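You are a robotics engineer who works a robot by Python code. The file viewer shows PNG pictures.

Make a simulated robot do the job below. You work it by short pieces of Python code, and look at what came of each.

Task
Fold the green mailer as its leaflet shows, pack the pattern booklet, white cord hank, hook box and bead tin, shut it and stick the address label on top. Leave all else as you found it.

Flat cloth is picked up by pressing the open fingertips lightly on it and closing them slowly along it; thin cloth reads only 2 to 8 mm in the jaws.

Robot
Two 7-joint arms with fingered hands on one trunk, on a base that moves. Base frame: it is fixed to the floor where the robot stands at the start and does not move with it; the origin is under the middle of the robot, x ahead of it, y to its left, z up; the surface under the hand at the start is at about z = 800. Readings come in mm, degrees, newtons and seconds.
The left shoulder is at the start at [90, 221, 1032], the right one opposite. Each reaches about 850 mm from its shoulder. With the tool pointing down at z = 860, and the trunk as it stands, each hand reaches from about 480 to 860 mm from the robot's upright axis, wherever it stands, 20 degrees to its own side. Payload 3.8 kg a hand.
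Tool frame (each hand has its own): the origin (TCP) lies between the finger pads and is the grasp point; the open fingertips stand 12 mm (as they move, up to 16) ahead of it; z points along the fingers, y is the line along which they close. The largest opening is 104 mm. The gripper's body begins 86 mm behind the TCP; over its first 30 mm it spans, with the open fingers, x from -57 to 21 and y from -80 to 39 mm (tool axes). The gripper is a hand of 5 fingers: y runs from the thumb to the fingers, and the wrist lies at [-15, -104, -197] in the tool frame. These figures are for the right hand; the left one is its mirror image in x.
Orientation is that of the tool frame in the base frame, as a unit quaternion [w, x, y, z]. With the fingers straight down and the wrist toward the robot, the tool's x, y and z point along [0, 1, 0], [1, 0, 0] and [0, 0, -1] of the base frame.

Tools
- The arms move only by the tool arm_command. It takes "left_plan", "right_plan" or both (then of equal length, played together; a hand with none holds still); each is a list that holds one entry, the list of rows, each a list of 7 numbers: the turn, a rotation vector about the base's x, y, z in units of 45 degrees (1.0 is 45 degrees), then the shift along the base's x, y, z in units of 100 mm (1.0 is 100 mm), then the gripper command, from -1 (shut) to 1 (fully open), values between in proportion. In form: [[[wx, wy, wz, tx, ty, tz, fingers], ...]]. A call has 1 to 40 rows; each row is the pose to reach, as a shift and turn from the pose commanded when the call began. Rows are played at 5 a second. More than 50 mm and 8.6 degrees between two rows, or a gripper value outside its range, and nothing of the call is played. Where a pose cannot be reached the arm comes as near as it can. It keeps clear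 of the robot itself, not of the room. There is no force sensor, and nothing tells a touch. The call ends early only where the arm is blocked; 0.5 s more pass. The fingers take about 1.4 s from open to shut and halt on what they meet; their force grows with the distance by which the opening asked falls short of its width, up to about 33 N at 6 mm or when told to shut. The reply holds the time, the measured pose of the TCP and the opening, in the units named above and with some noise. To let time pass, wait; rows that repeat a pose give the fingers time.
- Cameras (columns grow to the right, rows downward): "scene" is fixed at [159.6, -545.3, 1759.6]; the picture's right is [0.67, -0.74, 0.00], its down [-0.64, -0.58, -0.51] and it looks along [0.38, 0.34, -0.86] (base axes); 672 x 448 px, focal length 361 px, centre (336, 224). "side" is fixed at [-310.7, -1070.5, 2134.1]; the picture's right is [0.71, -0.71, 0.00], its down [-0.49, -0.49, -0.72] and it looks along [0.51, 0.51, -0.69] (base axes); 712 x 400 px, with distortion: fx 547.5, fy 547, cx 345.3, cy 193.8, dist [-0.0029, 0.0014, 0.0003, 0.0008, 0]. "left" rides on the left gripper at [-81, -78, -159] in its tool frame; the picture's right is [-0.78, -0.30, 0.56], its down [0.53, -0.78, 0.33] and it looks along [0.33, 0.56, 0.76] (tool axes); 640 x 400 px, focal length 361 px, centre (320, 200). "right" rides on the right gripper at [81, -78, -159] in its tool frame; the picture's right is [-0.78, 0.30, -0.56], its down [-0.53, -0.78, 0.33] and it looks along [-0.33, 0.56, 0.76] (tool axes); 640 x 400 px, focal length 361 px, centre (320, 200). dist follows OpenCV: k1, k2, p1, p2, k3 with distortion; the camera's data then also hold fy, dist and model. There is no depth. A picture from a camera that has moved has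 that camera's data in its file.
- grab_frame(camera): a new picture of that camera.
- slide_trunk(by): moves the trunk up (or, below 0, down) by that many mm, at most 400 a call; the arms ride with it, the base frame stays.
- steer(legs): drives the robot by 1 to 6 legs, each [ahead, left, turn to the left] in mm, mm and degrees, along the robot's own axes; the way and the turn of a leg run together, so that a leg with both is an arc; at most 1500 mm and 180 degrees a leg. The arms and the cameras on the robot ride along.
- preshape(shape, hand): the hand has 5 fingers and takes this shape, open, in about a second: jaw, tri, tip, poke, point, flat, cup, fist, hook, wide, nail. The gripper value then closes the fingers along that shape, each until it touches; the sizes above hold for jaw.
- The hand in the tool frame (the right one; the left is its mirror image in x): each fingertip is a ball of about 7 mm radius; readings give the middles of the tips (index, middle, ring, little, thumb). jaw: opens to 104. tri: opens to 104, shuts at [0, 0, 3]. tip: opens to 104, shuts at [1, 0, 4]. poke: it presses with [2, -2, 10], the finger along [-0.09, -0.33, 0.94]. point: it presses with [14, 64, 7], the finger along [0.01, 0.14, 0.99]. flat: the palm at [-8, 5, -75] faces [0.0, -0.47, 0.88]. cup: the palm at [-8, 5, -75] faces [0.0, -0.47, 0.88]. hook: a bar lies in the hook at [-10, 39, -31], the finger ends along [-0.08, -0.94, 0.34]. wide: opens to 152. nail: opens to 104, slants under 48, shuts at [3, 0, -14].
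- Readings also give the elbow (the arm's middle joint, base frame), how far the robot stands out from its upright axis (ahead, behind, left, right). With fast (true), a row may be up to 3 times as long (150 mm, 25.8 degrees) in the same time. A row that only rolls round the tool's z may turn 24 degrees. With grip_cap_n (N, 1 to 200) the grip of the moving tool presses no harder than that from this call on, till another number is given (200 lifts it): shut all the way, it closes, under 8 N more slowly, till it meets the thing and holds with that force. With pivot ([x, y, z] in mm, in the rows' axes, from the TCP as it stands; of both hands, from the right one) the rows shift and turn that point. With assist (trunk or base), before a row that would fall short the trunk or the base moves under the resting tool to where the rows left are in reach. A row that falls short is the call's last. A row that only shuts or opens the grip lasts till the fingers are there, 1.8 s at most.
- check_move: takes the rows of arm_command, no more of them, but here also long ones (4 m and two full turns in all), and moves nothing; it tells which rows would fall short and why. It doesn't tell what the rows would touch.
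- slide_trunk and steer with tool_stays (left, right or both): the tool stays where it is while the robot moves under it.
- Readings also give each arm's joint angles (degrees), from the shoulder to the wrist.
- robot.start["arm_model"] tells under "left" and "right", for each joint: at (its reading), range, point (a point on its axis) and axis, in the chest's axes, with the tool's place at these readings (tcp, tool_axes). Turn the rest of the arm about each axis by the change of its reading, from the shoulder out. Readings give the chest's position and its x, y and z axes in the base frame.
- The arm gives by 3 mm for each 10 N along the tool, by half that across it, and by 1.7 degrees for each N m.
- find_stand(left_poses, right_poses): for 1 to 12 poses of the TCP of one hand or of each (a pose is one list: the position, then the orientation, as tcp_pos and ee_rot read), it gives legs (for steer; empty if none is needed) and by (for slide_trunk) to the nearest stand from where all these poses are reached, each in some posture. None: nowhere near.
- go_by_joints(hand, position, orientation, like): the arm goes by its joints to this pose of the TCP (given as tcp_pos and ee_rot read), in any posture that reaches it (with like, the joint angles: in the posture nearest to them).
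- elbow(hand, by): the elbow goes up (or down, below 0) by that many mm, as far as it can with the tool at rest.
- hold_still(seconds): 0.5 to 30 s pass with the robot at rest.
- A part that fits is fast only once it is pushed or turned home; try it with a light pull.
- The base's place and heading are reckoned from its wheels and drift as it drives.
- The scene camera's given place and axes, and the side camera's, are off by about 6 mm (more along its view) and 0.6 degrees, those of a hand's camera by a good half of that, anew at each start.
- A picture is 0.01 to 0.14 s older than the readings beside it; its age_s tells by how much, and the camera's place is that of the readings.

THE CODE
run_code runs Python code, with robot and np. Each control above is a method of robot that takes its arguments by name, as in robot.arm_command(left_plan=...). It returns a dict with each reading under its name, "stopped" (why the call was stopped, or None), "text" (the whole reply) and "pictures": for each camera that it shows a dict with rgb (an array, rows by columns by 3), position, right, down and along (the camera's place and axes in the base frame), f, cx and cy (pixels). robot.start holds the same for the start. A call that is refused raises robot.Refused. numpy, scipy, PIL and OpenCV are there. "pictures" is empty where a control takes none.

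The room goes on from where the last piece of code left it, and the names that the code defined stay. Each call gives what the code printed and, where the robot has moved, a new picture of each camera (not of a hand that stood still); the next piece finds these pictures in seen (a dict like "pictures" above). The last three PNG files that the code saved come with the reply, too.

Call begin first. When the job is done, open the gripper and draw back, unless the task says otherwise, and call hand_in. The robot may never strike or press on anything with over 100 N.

Request:
begin()

```text
The code runs in /workdir/runs/start0.
clock: 0.0
left_tcp_pos: [493.3, 72.2, 1081.9]
left_ee_rot: [0.0, 0.707, 0.707, 0.0]
left_finger_gap: 103.8
left_shape: jaw
left_fingertips: [[-5.7, 57.8, 2.3], [10.8, 59.1, 4.6], [27.7, 60.1, -0.6], [43.9, 56.7, -19.4], [0.7, -58.9, 1.4]]
left_joint angles: [114.4, 30.7, -54.3, 108.5, 70.8, -115.2, 65.6]
left_elbow: [345.8, 351.0, 1084.5]
right_tcp_pos: [399.6, -297.4, 1027.6]
right_ee_rot: [0.001, 0.707, 0.707, 0.001]
right_finger_gap: 103.6
right_shape: jaw
right_fingertips: [[5.9, 58.6, 3.0], [-11.8, 58.4, 3.7], [-27.7, 59.3, 0.5], [-43.0, 57.7, -18.6], [0.4, -59.0, 2.6]]
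right_joint angles: [24.5, 86.8, 36.3, 134.7, 93.2, -97.2, 43.2]
right_elbow: [113.4, -512.2, 1036.5]
trunk travel left (down, up): [-125.0, 331.0]
robot x, y, heading: [-1.2, -0.2, 0.2]
stands out: [570.0, 316.0, 423.0, 583.0]
chest position: [51.6, -0.1, 1043.1]
chest axes: [[0.9593, 0.0, -0.2825], [0.0, 1.0, 0.0001], [0.2825, -0.0001, 0.9593]]
at 0 s; pictures: scene, right, left, side
```

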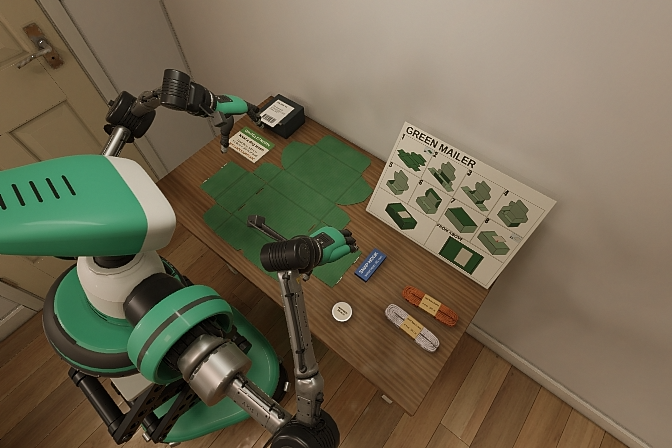

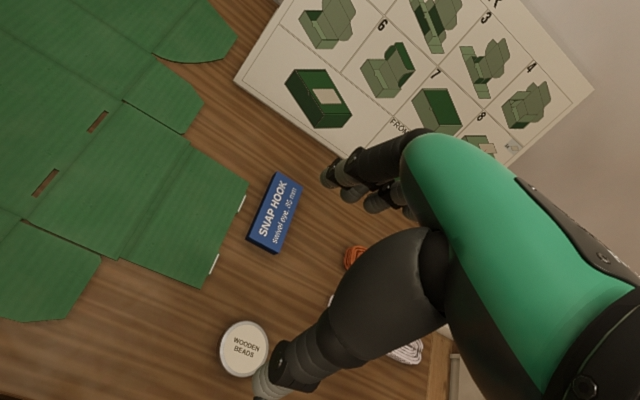

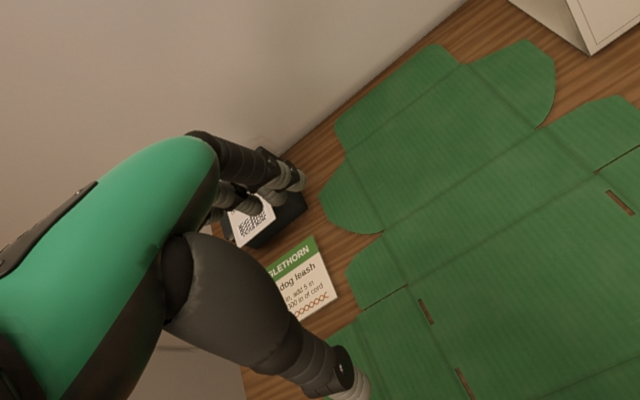

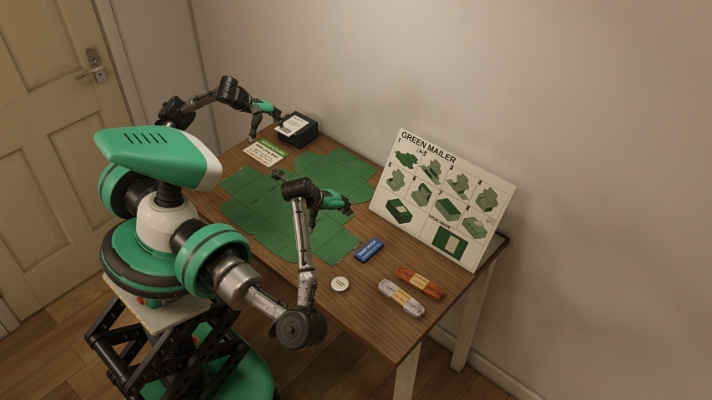

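```python
import numpy as np, cv2
from PIL import Image
S=robot.start
print(S.keys())
for k,v in S.items():
    if k not in('pictures','text'): print(k,v)
P=S['pictures']
for k,v in P.items():
    print(k,{a:(b if a!='rgb' else b.shape) for a,b in v.items()})
def up(img,box,s,name):
    x0,y0,x1,y1=box
    im=Image.fromarray(img[y0:y1,x0:x1]).resize((int((x1-x0)*s),int((y1-y0)*s)),Image.LANCZOS)
    im.save(name)
up(P['scene']['rgb'],(350,110,570,300),5,'a.png')
up(P['scene']['rgb'],(170,80,480,370),4,'b.png')
up(P['right']['rgb'],(220,0,620,180),3,'c.png')
```

```text
dict_keys(['stopped', 'text', 'clock', 'left_tcp_pos', 'left_ee_rot', 'left_finger_gap', 'left_shape', 'left_fingertips', 'left_joint angles', 'left_elbow', 'right_tcp_pos', 'right_ee_rot', 'right_finger_gap', 'right_shape', 'right_fingertips', 'right_joint angles', 'right_elbow', 'trunk travel left (down, up)', 'robot x, y, heading', 'stands out', 'chest position', 'chest axes', 'pictures', 'arm_model'])
stopped None
clock 0.0
left_tcp_pos [493.3, 72.2, 1081.9]
left_ee_rot [0.0, 0.707, 0.707, 0.0]
left_finger_gap 103.8
left_shape jaw
left_fingertips [[-5.7, 57.8, 2.3], [10.8, 59.1, 4.6], [27.7, 60.1, -0.6], [43.9, 56.7, -19.4], [0.7, -58.9, 1.4]]
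left_joint angles [114.4, 30.7, -54.3, 108.5, 70.8, -115.2, 65.6]
left_elbow [345.8, 351.0, 1084.5]
right_tcp_pos [399.6, -297.4, 1027.6]
right_ee_rot [0.001, 0.707, 0.707, 0.001]
right_finger_gap 103.6
right_shape jaw
right_fingertips [[5.9, 58.6, 3.0], [-11.8, 58.4, 3.7], [-27.7, 59.3, 0.5], [-43.0, 57.7, -18.6], [0.4, -59.0, 2.6]]
right_joint angles [24.5, 86.8, 36.3, 134.7, 93.2, -97.2, 43.2]
right_elbow [113.4, -512.2, 1036.5]
trunk travel left (down, up) [-125.0, 331.0]
robot x, y, heading [-1.2, -0.2, 0.2]
stands out [570.0, 316.0, 423.0, 583.0]
chest position [51.6, -0.1, 1043.1]
chest axes [[0.9593, 0.0, -0.2825], [0.0, 1.0, 0.0001], [0.2825, -0.0001, 0.9593]]
arm_model {'left': {'at': [114.35, 30.73, -54.31, 108.53, 70.81, -115.17, 65.62], 'range': [[-66.0, 170.0], [-23.0, 147.0], [-147.0, 147.0], [2.0, 144.0], [-164.0, 164.0], [-115.0, 115.0], [-172.0, 172.0]], 'point': [[39.6, 152.1, 0.2], [39.6, 221.2, 0.2], [108.2, 265.9, 31.2], [272.4, 349.7, 124.5], [283.2, 271.0, 199.2], [256.7, 87.2, 322.6], [300.8, 87.2, 289.8]], 'axis': [[0.0, -1.0, 0.0001], [-0.4126, 0.0001, 0.9109], [-0.783, -0.511, -0.3546], [0.6067, -0.5016, -0.6168], [0.1187, 0.8243, -0.5536], [-0.5429, -0.4129, -0.7313], [-0.8029, 0.0, 0.5961]], 'slides': [False, False, False, False, False, False, False], 'tcp': [412.6, 72.2, 162.9], 'tool_axes': [[-0.0001, 1.0, -0.0001], [0.9593, 0.0001, 0.2825], [0.2825, -0.0001, -0.9593]]}, 'right': {'at': [24.51, 86.83, 36.28, 134.7, 93.18, -97.21, 43.21], 'range': [[-66.0, 170.0], [-23.0, 147.0], [-147.0, 147.0], [2.0, 144.0], [-164.0, 164.0], [-115.0, 115.0], [-172.0, 172.0]], 'point': [[39.6, -152.0, 0.2], [39.6, -221.0, 0.2], [41.6, -308.5, -4.2], [60.8, -513.6, 11.3], [106.1, -464.0, 97.2], [179.9, -312.5, 243.3], [224.1, -312.6, 210.5]], 'axis': [[0.0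, -1.0, 0.0001], [-0.9098, 0.0, -0.4151], [0.0229, -0.9985, -0.0503], [-0.8725, -0.0445, 0.4866], [0.3308, 0.6791, 0.6553], [0.4075, -0.7291, 0.5499], [0.8029, -0.0009, -0.5961]], 'slides': [False, False, False, False, False, False, False], 'tcp': [335.8, -297.7, 83.6], 'tool_axes': [[0.0009, 1.0, -0.0002], [0.9593, -0.0008, 0.2824], [0.2824, -0.0005, -0.9593]]}}
scene {'position': array([ 159.6, -545.3, 1759.6]), 'right': array([ 0.6671, -0.7449,  0.    ]), 'down': array([-0.6423, -0.5752, -0.5066]), 'along': array([ 0.3774,  0.338 , -0.8622]), 'f': 360.9, 'cx': 336.0, 'cy': 224.0, 'age_s': 0.021, 'rgb': (448, 672, 3)}
right {'position': array([ 319.6, -217.4, 1186.8]), 'right': array([ 0.2962, -0.7761,  0.5567]), 'down': array([-0.7772, -0.5347, -0.3319]), 'along': array([ 0.5552, -0.3343, -0.7616]), 'f': 361.2, 'cx': 320.0, 'cy': 200.0, 'age_s': 0.046, 'rgb': (400, 640, 3)}
left {'position': array([ 415.7,  -10.5, 1239.5]), 'right': array([-0.2964, -0.7766, -0.5559]), 'down': array([-0.7772,  0.5344, -0.3322]), 'along': array([ 0.5551,  0.3336, -0.762 ]), 'f': 361.2, 'cx': 320.0, 'cy': 200.0, 'age_s': 0.024, 'rgb': (400, 640, 3)}
side {'position': array([ -310.7, -1070.5,  2134.1]), 'right': array([ 0.7056, -0.7086,  0.    ]), 'down': array([-0.4898, -0.4878, -0.7226]), 'along': array([ 0.512 ,  0.5099, -0.6913]), 'f': 547.5, 'cx': 345.3, 'cy': 193.8, 'fy': 547.0, 'dist': array([-0.0029,  0.0014,  0.0003,  0.0008,  0.    ]), 'model': 'radial', 'age_s': 0.02, 'rgb': (400, 712, 3)}
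at 0 s; pictures: a.png, b.png, c.png
```

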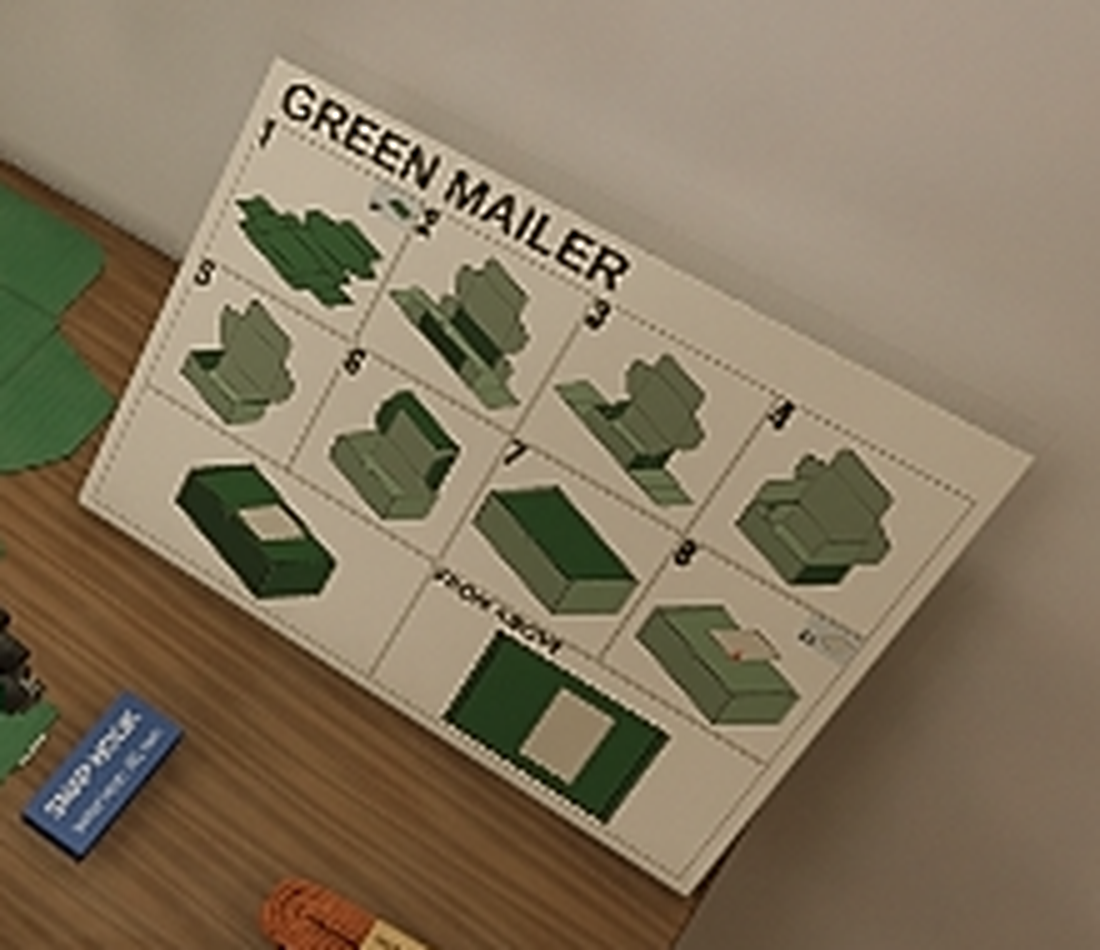

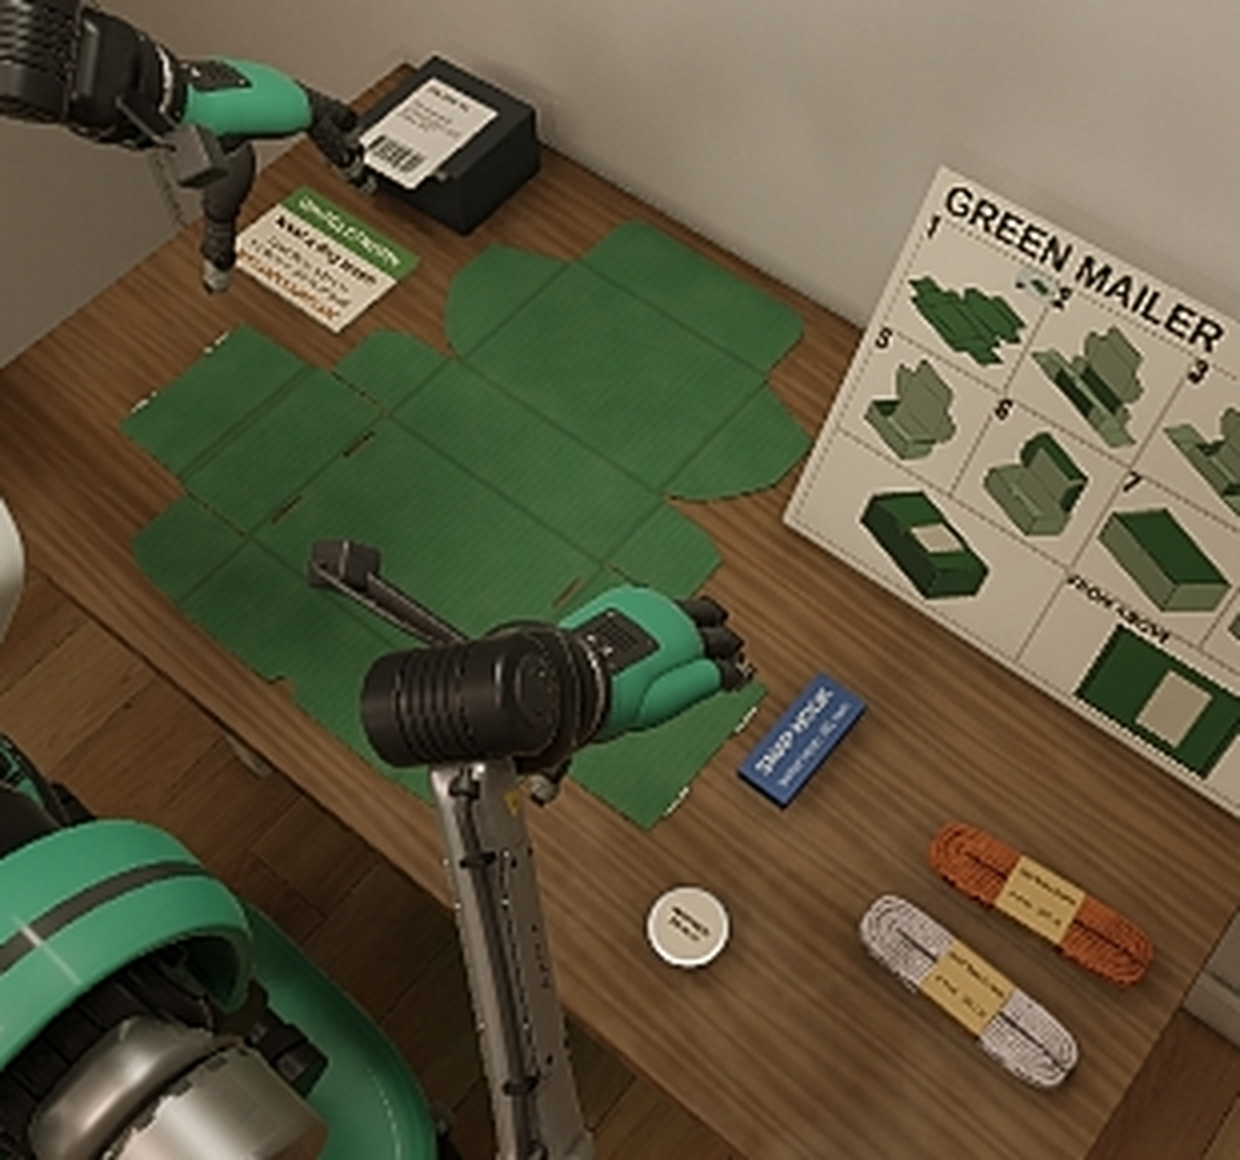

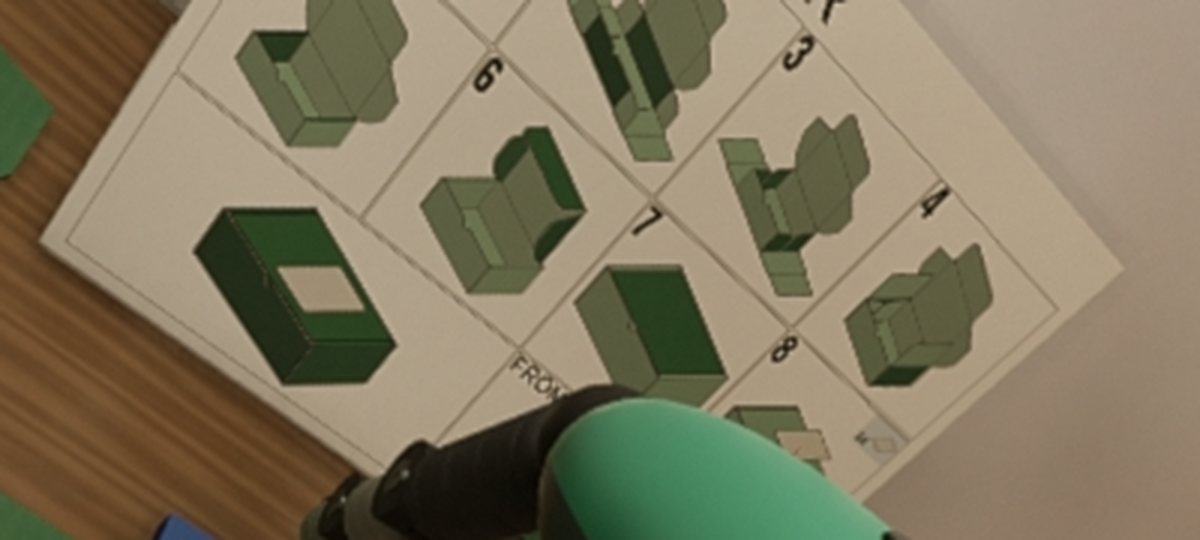

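```python
import numpy as np, cv2, json, time
from PIL import Image, ImageDraw
from scipy.spatial.transform import Rotation as Rot, Slerp
def proj(c,p):
    p=np.asarray(p,float); d=p-c['position']
    x=d@c['right']; y=d@c['down']; z=d@c['along']
    return np.stack([c['cx']+c['f']*x/z, c['cy']+c.get('fy',c['f'])*y/z],-1)
def ray(c,u,v):
    d=c['along']+c['right']*(u-c['cx'])/c['f']+c['down']*(v-c['cy'])/c.get('fy',c['f'])
    return d/np.linalg.norm(d)
def hit(c,u,v,z=800):
    d=ray(c,u,v); return c['position']+d*(z-c['position'][2])/d[2]
def tri(obs):
    A=np.zeros((3,3));b=np.zeros(3)
    for c,u,v in obs:
        d=ray(c,u,v); M=np.eye(3)-np.outer(d,d); A+=M; b+=M@c['position']
    p=np.linalg.solve(A,b)
    return p,[np.round(proj(c,p)-[u,v],1) for c,u,v in obs]
def top(c,z=800,xr=(250,950),yr=(-700,550),s=1.0,grid=50,name=None):
    # image: up=+x, left=+y
    H=int((xr[1]-xr[0])*s);W=int((yr[1]-yr[0])*s)
    X=xr[1]-(np.arange(H)+.5)/s; Y=yr[1]-(np.arange(W)+.5)/s
    XX,YY=np.meshgrid(X,Y,indexing='ij')
    pts=np.stack([XX,YY,np.full_like(XX,z)],-1)
    uv=proj(c,pts).astype(np.float32)
    behind=((pts-c['position'])@c['along'])<1
    uv[behind]=-100
    im=cv2.remap(c['rgb'],uv[...,0]-.5,uv[...,1]-.5,cv2.INTER_CUBIC)
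    im=np.ascontiguousarray(im)
    if grid:
        ov=im.copy()
        for x in np.arange(np.ceil(xr[0]/grid)*grid,xr[1],grid):
            r=int((xr[1]-x)*s); cv2.line(ov,(0,r),(W,r),(255,255,255),1); cv2.putText(im,str(int(x)),(2,r-2),0,.4,(255,255,0),1);cv2.putText(ov,str(int(x)),(2,r-2),0,.4,(255,255,0),1)
        for y in np.arange(np.ceil(yr[0]/grid)*grid,yr[1],grid):
            q=int((yr[1]-y)*s); cv2.line(ov,(q,0),(q,H),(255,255,255),1); cv2.putText(im,str(int(y)),(q+2,12),0,.4,(255,255,0),1);cv2.putText(ov,str(int(y)),(q+2,12),0,.4,(255,255,0),1)
        im=cv2.addWeighted(im,.75,ov,.25,0)
    if name: Image.fromarray(im).save(name)
    return im
top(P['scene'],name='a.png',s=1.1);top(P['left'],name='b.png',s=1.1);top(P['right'],name='c.png',s=1.1);
```

```text
at 0 s; pictures: a.png, b.png, c.png
```

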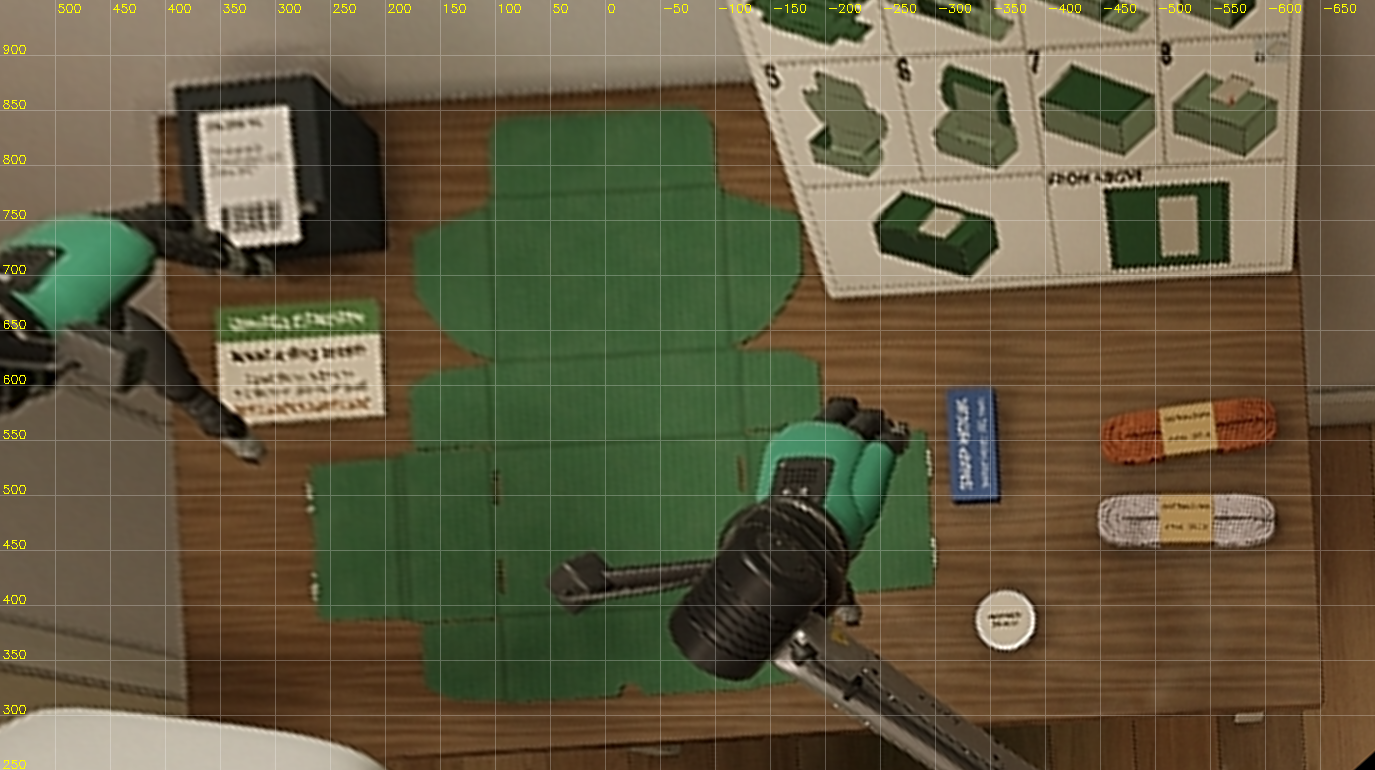

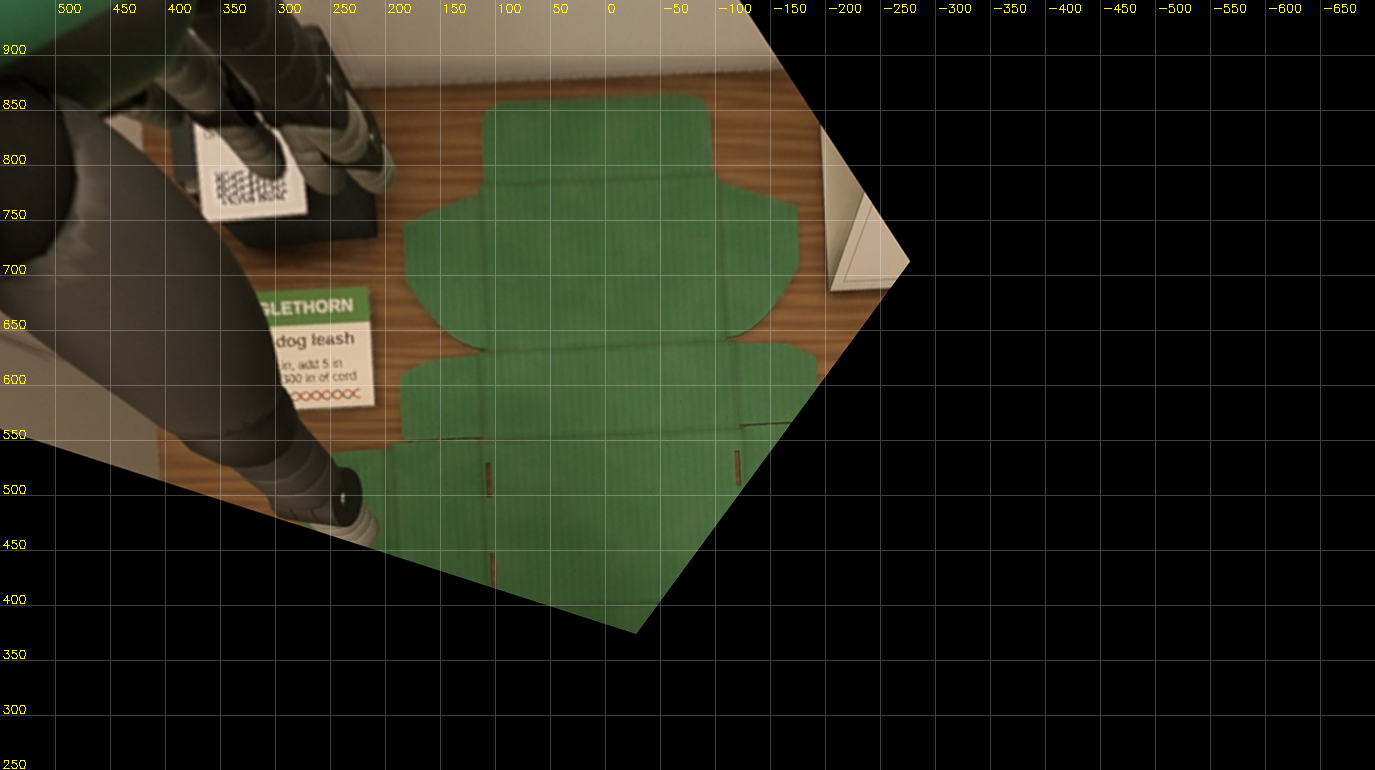

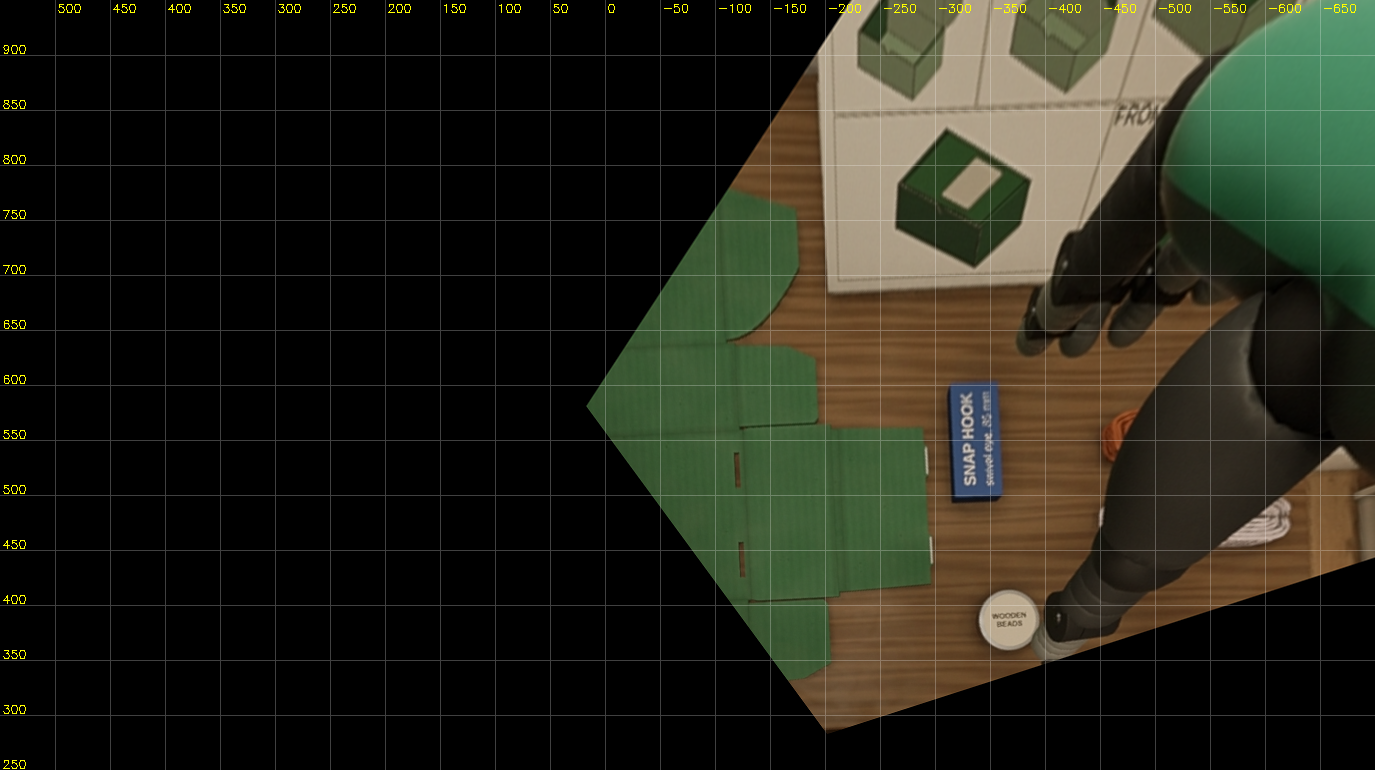

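```python
def q2R(q): return Rot.from_quat([q[1],q[2],q[3],q[0]])
def R2q(R):
    q=R.as_quat(); return [float(q[3]),float(q[0]),float(q[1]),float(q[2])]
DOWN=Rot.from_matrix(np.array([[0,1,0],[1,0,0],[0,0,-1.]]).T)
def Rz(a): return Rot.from_euler('z',a,degrees=True)
def Ry(a): return Rot.from_euler('y',a,degrees=True)
def Rx(a): return Rot.from_euler('x',a,degrees=True)
A=lambda *a: np.array(a,float)
last=dict(S)
cmd={h:[np.array(S[h+'_tcp_pos'],float),q2R(S[h+'_ee_rot']),1.0] for h in('left','right')}
def upd(r):
    for k,v in r.items():
        if k not in('pictures',): last[k]=v
    return r
def meas(h): return np.array(last[h+'_tcp_pos'],float),q2R(last[h+'_ee_rot'])
def sync(h=None):
    for k in ([h] if h else ('left','right')):
        p,R=meas(k); cmd[k][0]=p; cmd[k][1]=R
def rep(hs=('left','right')):
    for h in hs:
        p,R=meas(h); e=p-cmd[h][0]; er=(R*cmd[h][1].inv()).as_rotvec(degrees=True)
        print(h,'p',p.round(1),'err',e.round(1),'rerr',er.round(1),'gap',last[h+'_finger_gap'],last[h+'_shape'],'J',np.round(last[h+'_joint angles']).astype(int).tolist(),'elb',np.round(last[h+'_elbow']).astype(int).tolist())
def mkrow(h,p,R,g):
    p0,R0,_=cmd[h]
    return [*((R*R0.inv()).as_rotvec(degrees=True)/45).tolist(),*((p-p0)/100).tolist(),float(g)]
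def fill(h,w,prev):
    w=list(w)+[None]*(3-len(w))
    return [np.array(w[0],float) if w[0] is not None else prev[0], w[1] if w[1] is not None else prev[1], w[2] if w[2] is not None else prev[2]]
def expand(W,step,rstep):
    # W: dict hand-> list of waypoints (same length)
    out={h:[] for h in W}; prev={h:list(cmd[h]) for h in W}
    n=max(len(v) for v in W.values())
    for i in range(n):
        cur={h:(fill(h,W[h][i],prev[h]) if i<len(W[h]) and W[h][i] is not None else prev[h]) for h in W}
        k=1
        for h in W:
            k=max(k,int(np.ceil(np.linalg.norm(cur[h][0]-prev[h][0])/step-1e-6)),int(np.ceil(np.degrees((cur[h][1]*prev[h][1].inv()).magnitude())/rstep-1e-6)))
        for h in W:
            rv=(cur[h][1]*prev[h][1].inv()).as_rotvec()
            for j in range(1,k+1):
                t=j/k
                out[h].append([prev[h][0]+(cur[h][0]-prev[h][0])*t,Rot.from_rotvec(rv*t)*prev[h][1],prev[h][2]+(cur[h][2]-prev[h][2])*t])
        prev=cur
    return out
pics={}
def move(L=None,R=None,step=30,rstep=7,quiet=False,**kw):
    W={}
    if L is not None: W['left']=L if isinstance(L,list) else [L]
    if R is not None: W['right']=R if isinstance(R,list) else [R]
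    E=expand(W,step,rstep); n=len(next(iter(E.values()))); i=0; r=None
    while i<n:
        j=min(n,i+40)
        # keep total turn per call below 170 deg
        for h in E:
            for k in range(i,j):
                if np.degrees((E[h][k][1]*cmd[h][1].inv()).magnitude())>170: j=k;break
        args={h+'_plan':[[mkrow(h,*w) for w in E[h][i:j]]] for h in E}
        r=upd(robot.arm_command(**args,**kw))
        pics.update(r['pictures'])
        for h in E: cmd[h]=list(E[h][j-1])
        if r['stopped']:
            print('STOPPED:',r['stopped']); print(r['text'][:600]); rep(E.keys())
            for h in E: sync(h)
            return False
        i=j
    if not quiet: rep(E.keys())
    return True
def check(L=None,R=None):
    args={}
    for h,W in (('left',L),('right',R)):
        if W is None: continue
        W=W if isinstance(W,list) else [W]; prev=cmd[h]; rows=[]
        for w in W:
            prev=fill(h,w,prev); rows.append(mkrow(h,*prev))
        args[h+'_plan']=[rows]
    r=robot.check_move(**args); print(r['text']); return r
def grab(*cs):
    for c in cs:
        r=robot.grab_frame(camera=c); pics.update(r['pictures']); upd(r)
    return pics[cs[0]]
CAM={'right':dict(p=A(81,-78,-159),r=A(-.78,.30,-.56),d=A(-.53,-.78,.33),a=A(-.33,.56,.76)),
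     'left':dict(p=A(-81,-78,-159),r=A(-.78,-.30,.56),d=A(.53,-.78,.33),a=A(.33,.56,.76))}
for h in CAM:
    p,R=meas(h); c=P[h]
    CAM[h]=dict(p=R.inv().apply(c['position']-p),r=R.inv().apply(c['right']),d=R.inv().apply(c['down']),a=R.inv().apply(c['along']))
print(CAM)
# leaflet plane
for pts in [[(P['scene'],350+80/5,110+502/5),(P['right'],220+40/3,242/3)],[(P['scene'],350+1035/5,110+457/5),(P['right'],220+1125/3,268/3)],[(P['scene'],350+276/5,110+57/5),(P['side'],401,127)],[(P['scene'],350+688/5,110+896/5),(P['side'],474,273)]]:
    print(tri(pts))
```

```text
{'right': {'p': array([  80.       ,  -79.5493272, -159.4256709]), 'r': array([-0.7761    ,  0.29777363, -0.55585987]), 'd': array([-0.5347    , -0.77813579,  0.32970009]), 'a': array([-0.3343    ,  0.55304333,  0.76316753])}, 'left': {'p': array([ -82.7,  -77.6, -157.6]), 'r': array([-0.7766, -0.2964,  0.5559]), 'd': array([ 0.5344, -0.7772,  0.3322]), 'a': array([0.3336, 0.5551, 0.762 ])}}
(array([ 680.96057071, -204.92301819,  801.24098112]), [array([-0.1, -0.7]), array([0.2, 1.7])])
(array([ 851.28222781, -614.31758844, 1063.85615762]), [array([-0. ,  0.1]), array([ 0. , -0.3])])
(array([ 798.2696977 , -212.80205593, 1093.9415725 ]), [array([ 0.2, -0.2]), array([-0.2,  0.2])])
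(array([ 689.25442678, -622.08440107,  824.62917801]), [array([-0.4,  0.2]), array([ 0.3, -0.2])])
at 0 s; pictures: none, as the robot has not moved
```

```python
def tcp_for_cam(h,cp,R): return np.array(cp,float)-R.apply(CAM[h]['p'])
R1=Ry(-10)*Rz(10)*DOWN
p1=tcp_for_cam('right',(510,-330,1130),R1); print(p1)
print(p1+R1.apply([6,74,11]))
check(R=(p1,R1))
move(R=(p1,R1))
def plane(c,o,ex,ey,W,H,s,name=None):
    o,ex,ey=map(np.array,(o,ex,ey))
    a=(np.arange(int(W*s))+.5)/s;b=(np.arange(int(H*s))+.5)/s
    pts=o+a[None,:,None]*ex+b[:,None,None]*ey
    uv=proj(c,pts).astype(np.float32)
    im=cv2.remap(c['rgb'],uv[...,0]-.5,uv[...,1]-.5,cv2.INTER_CUBIC)
    if name: Image.fromarray(im).save(name)
    return im
lo=A(833,-195,1064); lex=A(18,-422,0);lex/=np.linalg.norm(lex); ley=A(682,-205,801)-lo; ley/=np.linalg.norm(ley)
plane(grab('right'),lo-10*lex-10*ley,lex,ley,445,325,3,'a.png');
```

```text
[ 628.51540444 -394.97102454  989.01239458]
[ 701.16810093 -376.21221287  990.65333246]
every row is in reach
right fingertips at the last pose, as now bent (base frame): [[683.0, -379.0, 997.0], [687.0, -396.0, 996.0], [689.0, -413.0, 1001.0], [686.0, -428.0, 1020.0], [570.0, -406.0, 978.0]]
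right p [ 626.7 -395.1  989.3] err [-1.8 -0.1  0.3] rerr [ 0.1  0.2 -0.2] gap 103.5 jaw J [-9, 114, 31, 92, 106, -46, 6] elb [172, -480, 1142]
at 2 s; pictures: scene, right, side, a.png
```

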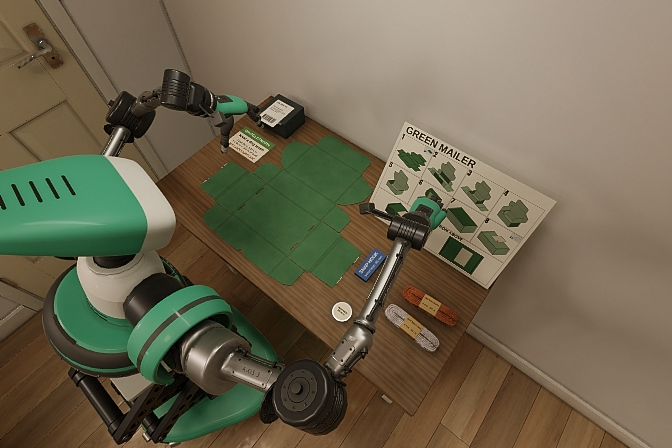

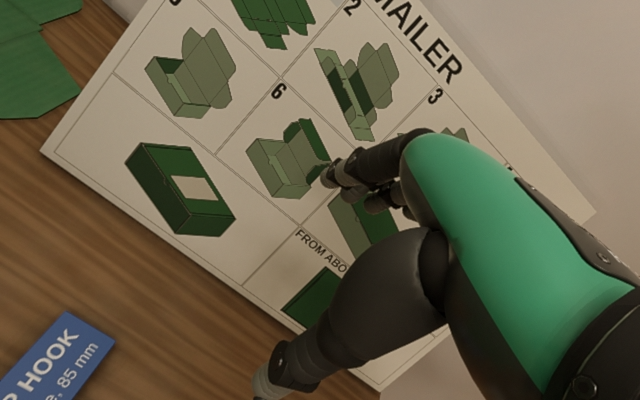

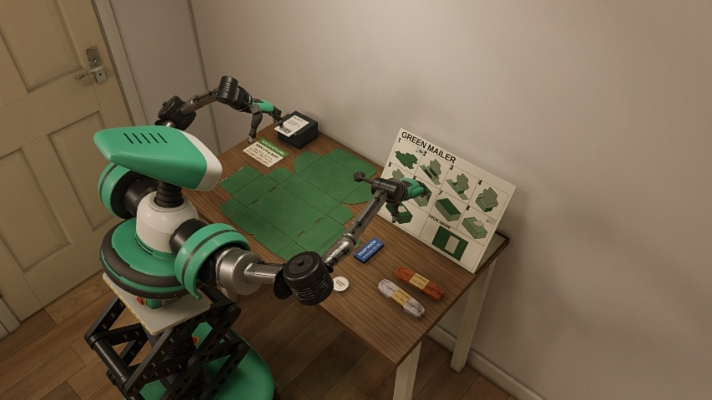

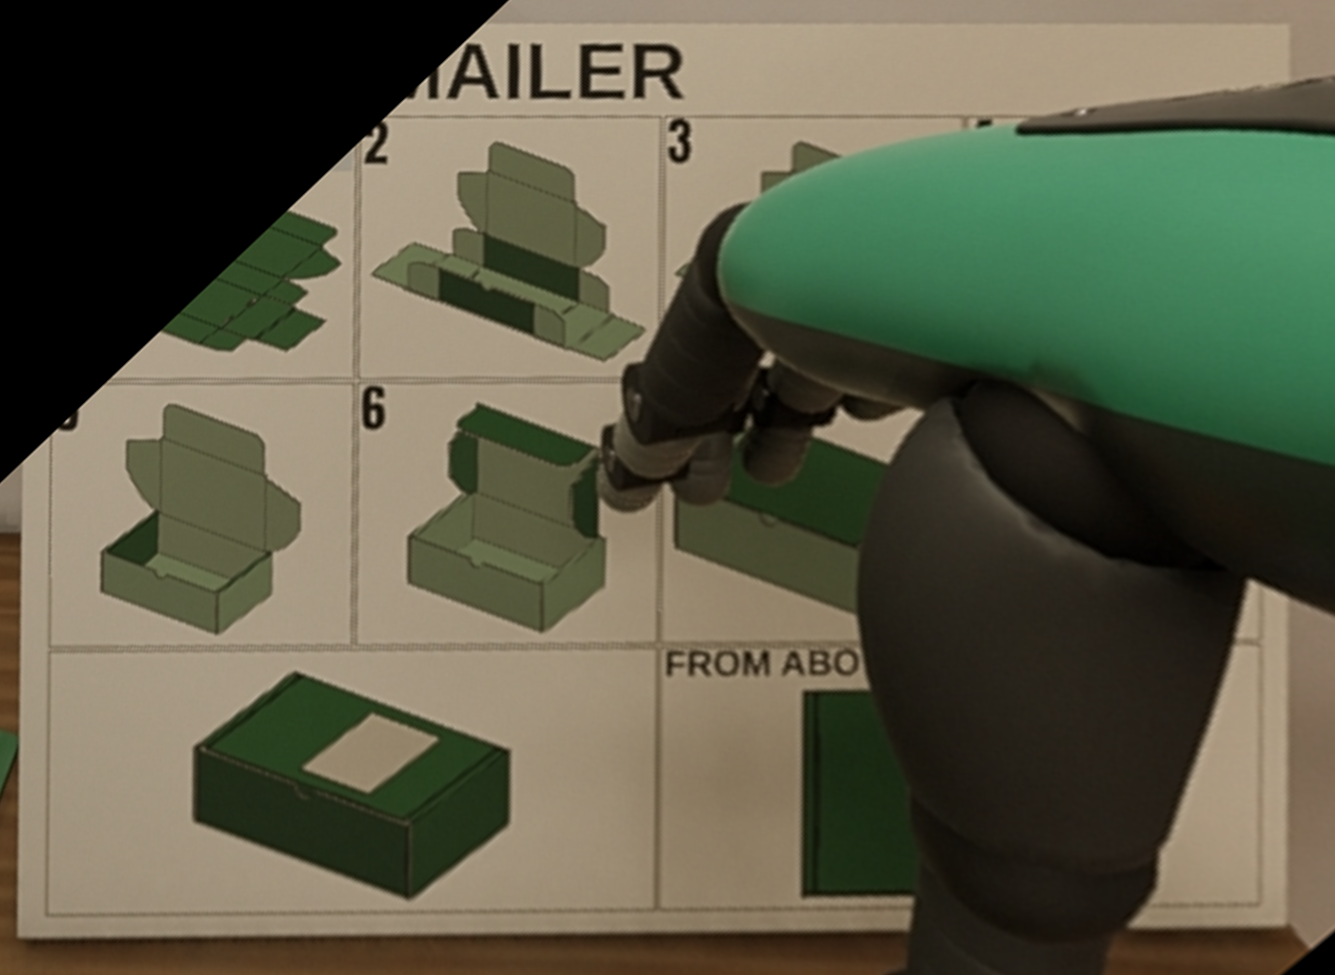

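```python
move(R=(A(660,-590,1030),Ry(-10)*Rz(0)*DOWN))
c=grab('right'); plane(c,lo-10*lex-10*ley,lex,ley,445,325,3,'a.png');
plane(c,lo+200*lex+20*ley,lex,ley,225,200,6,'b.png');
move(R=(A(690,-330,1080),Ry(-10)*Rz(10)*DOWN))
c=grab('right'); plane(c,lo-0*lex+20*ley,lex,ley,225,200,6,'c.png');
```

```text
right p [ 657.3 -590.7 1030.7] err [-2.7 -0.7  0.7] rerr [-0.1  0.3  0.1] gap 103.5 jaw J [-32, 124, 44, 39, 131, -58, -28] elb [241, -454, 1137]
right p [ 688.3 -332.3 1078.9] err [-1.7 -2.3 -1.1] rerr [-0.3  0.2 -0.3] gap 103.5 jaw J [-19, 135, 41, 72, 120, -51, 4] elb [235, -416, 1198]
at 7 s; pictures: scene, right, side, a.png, b.png, c.png
```

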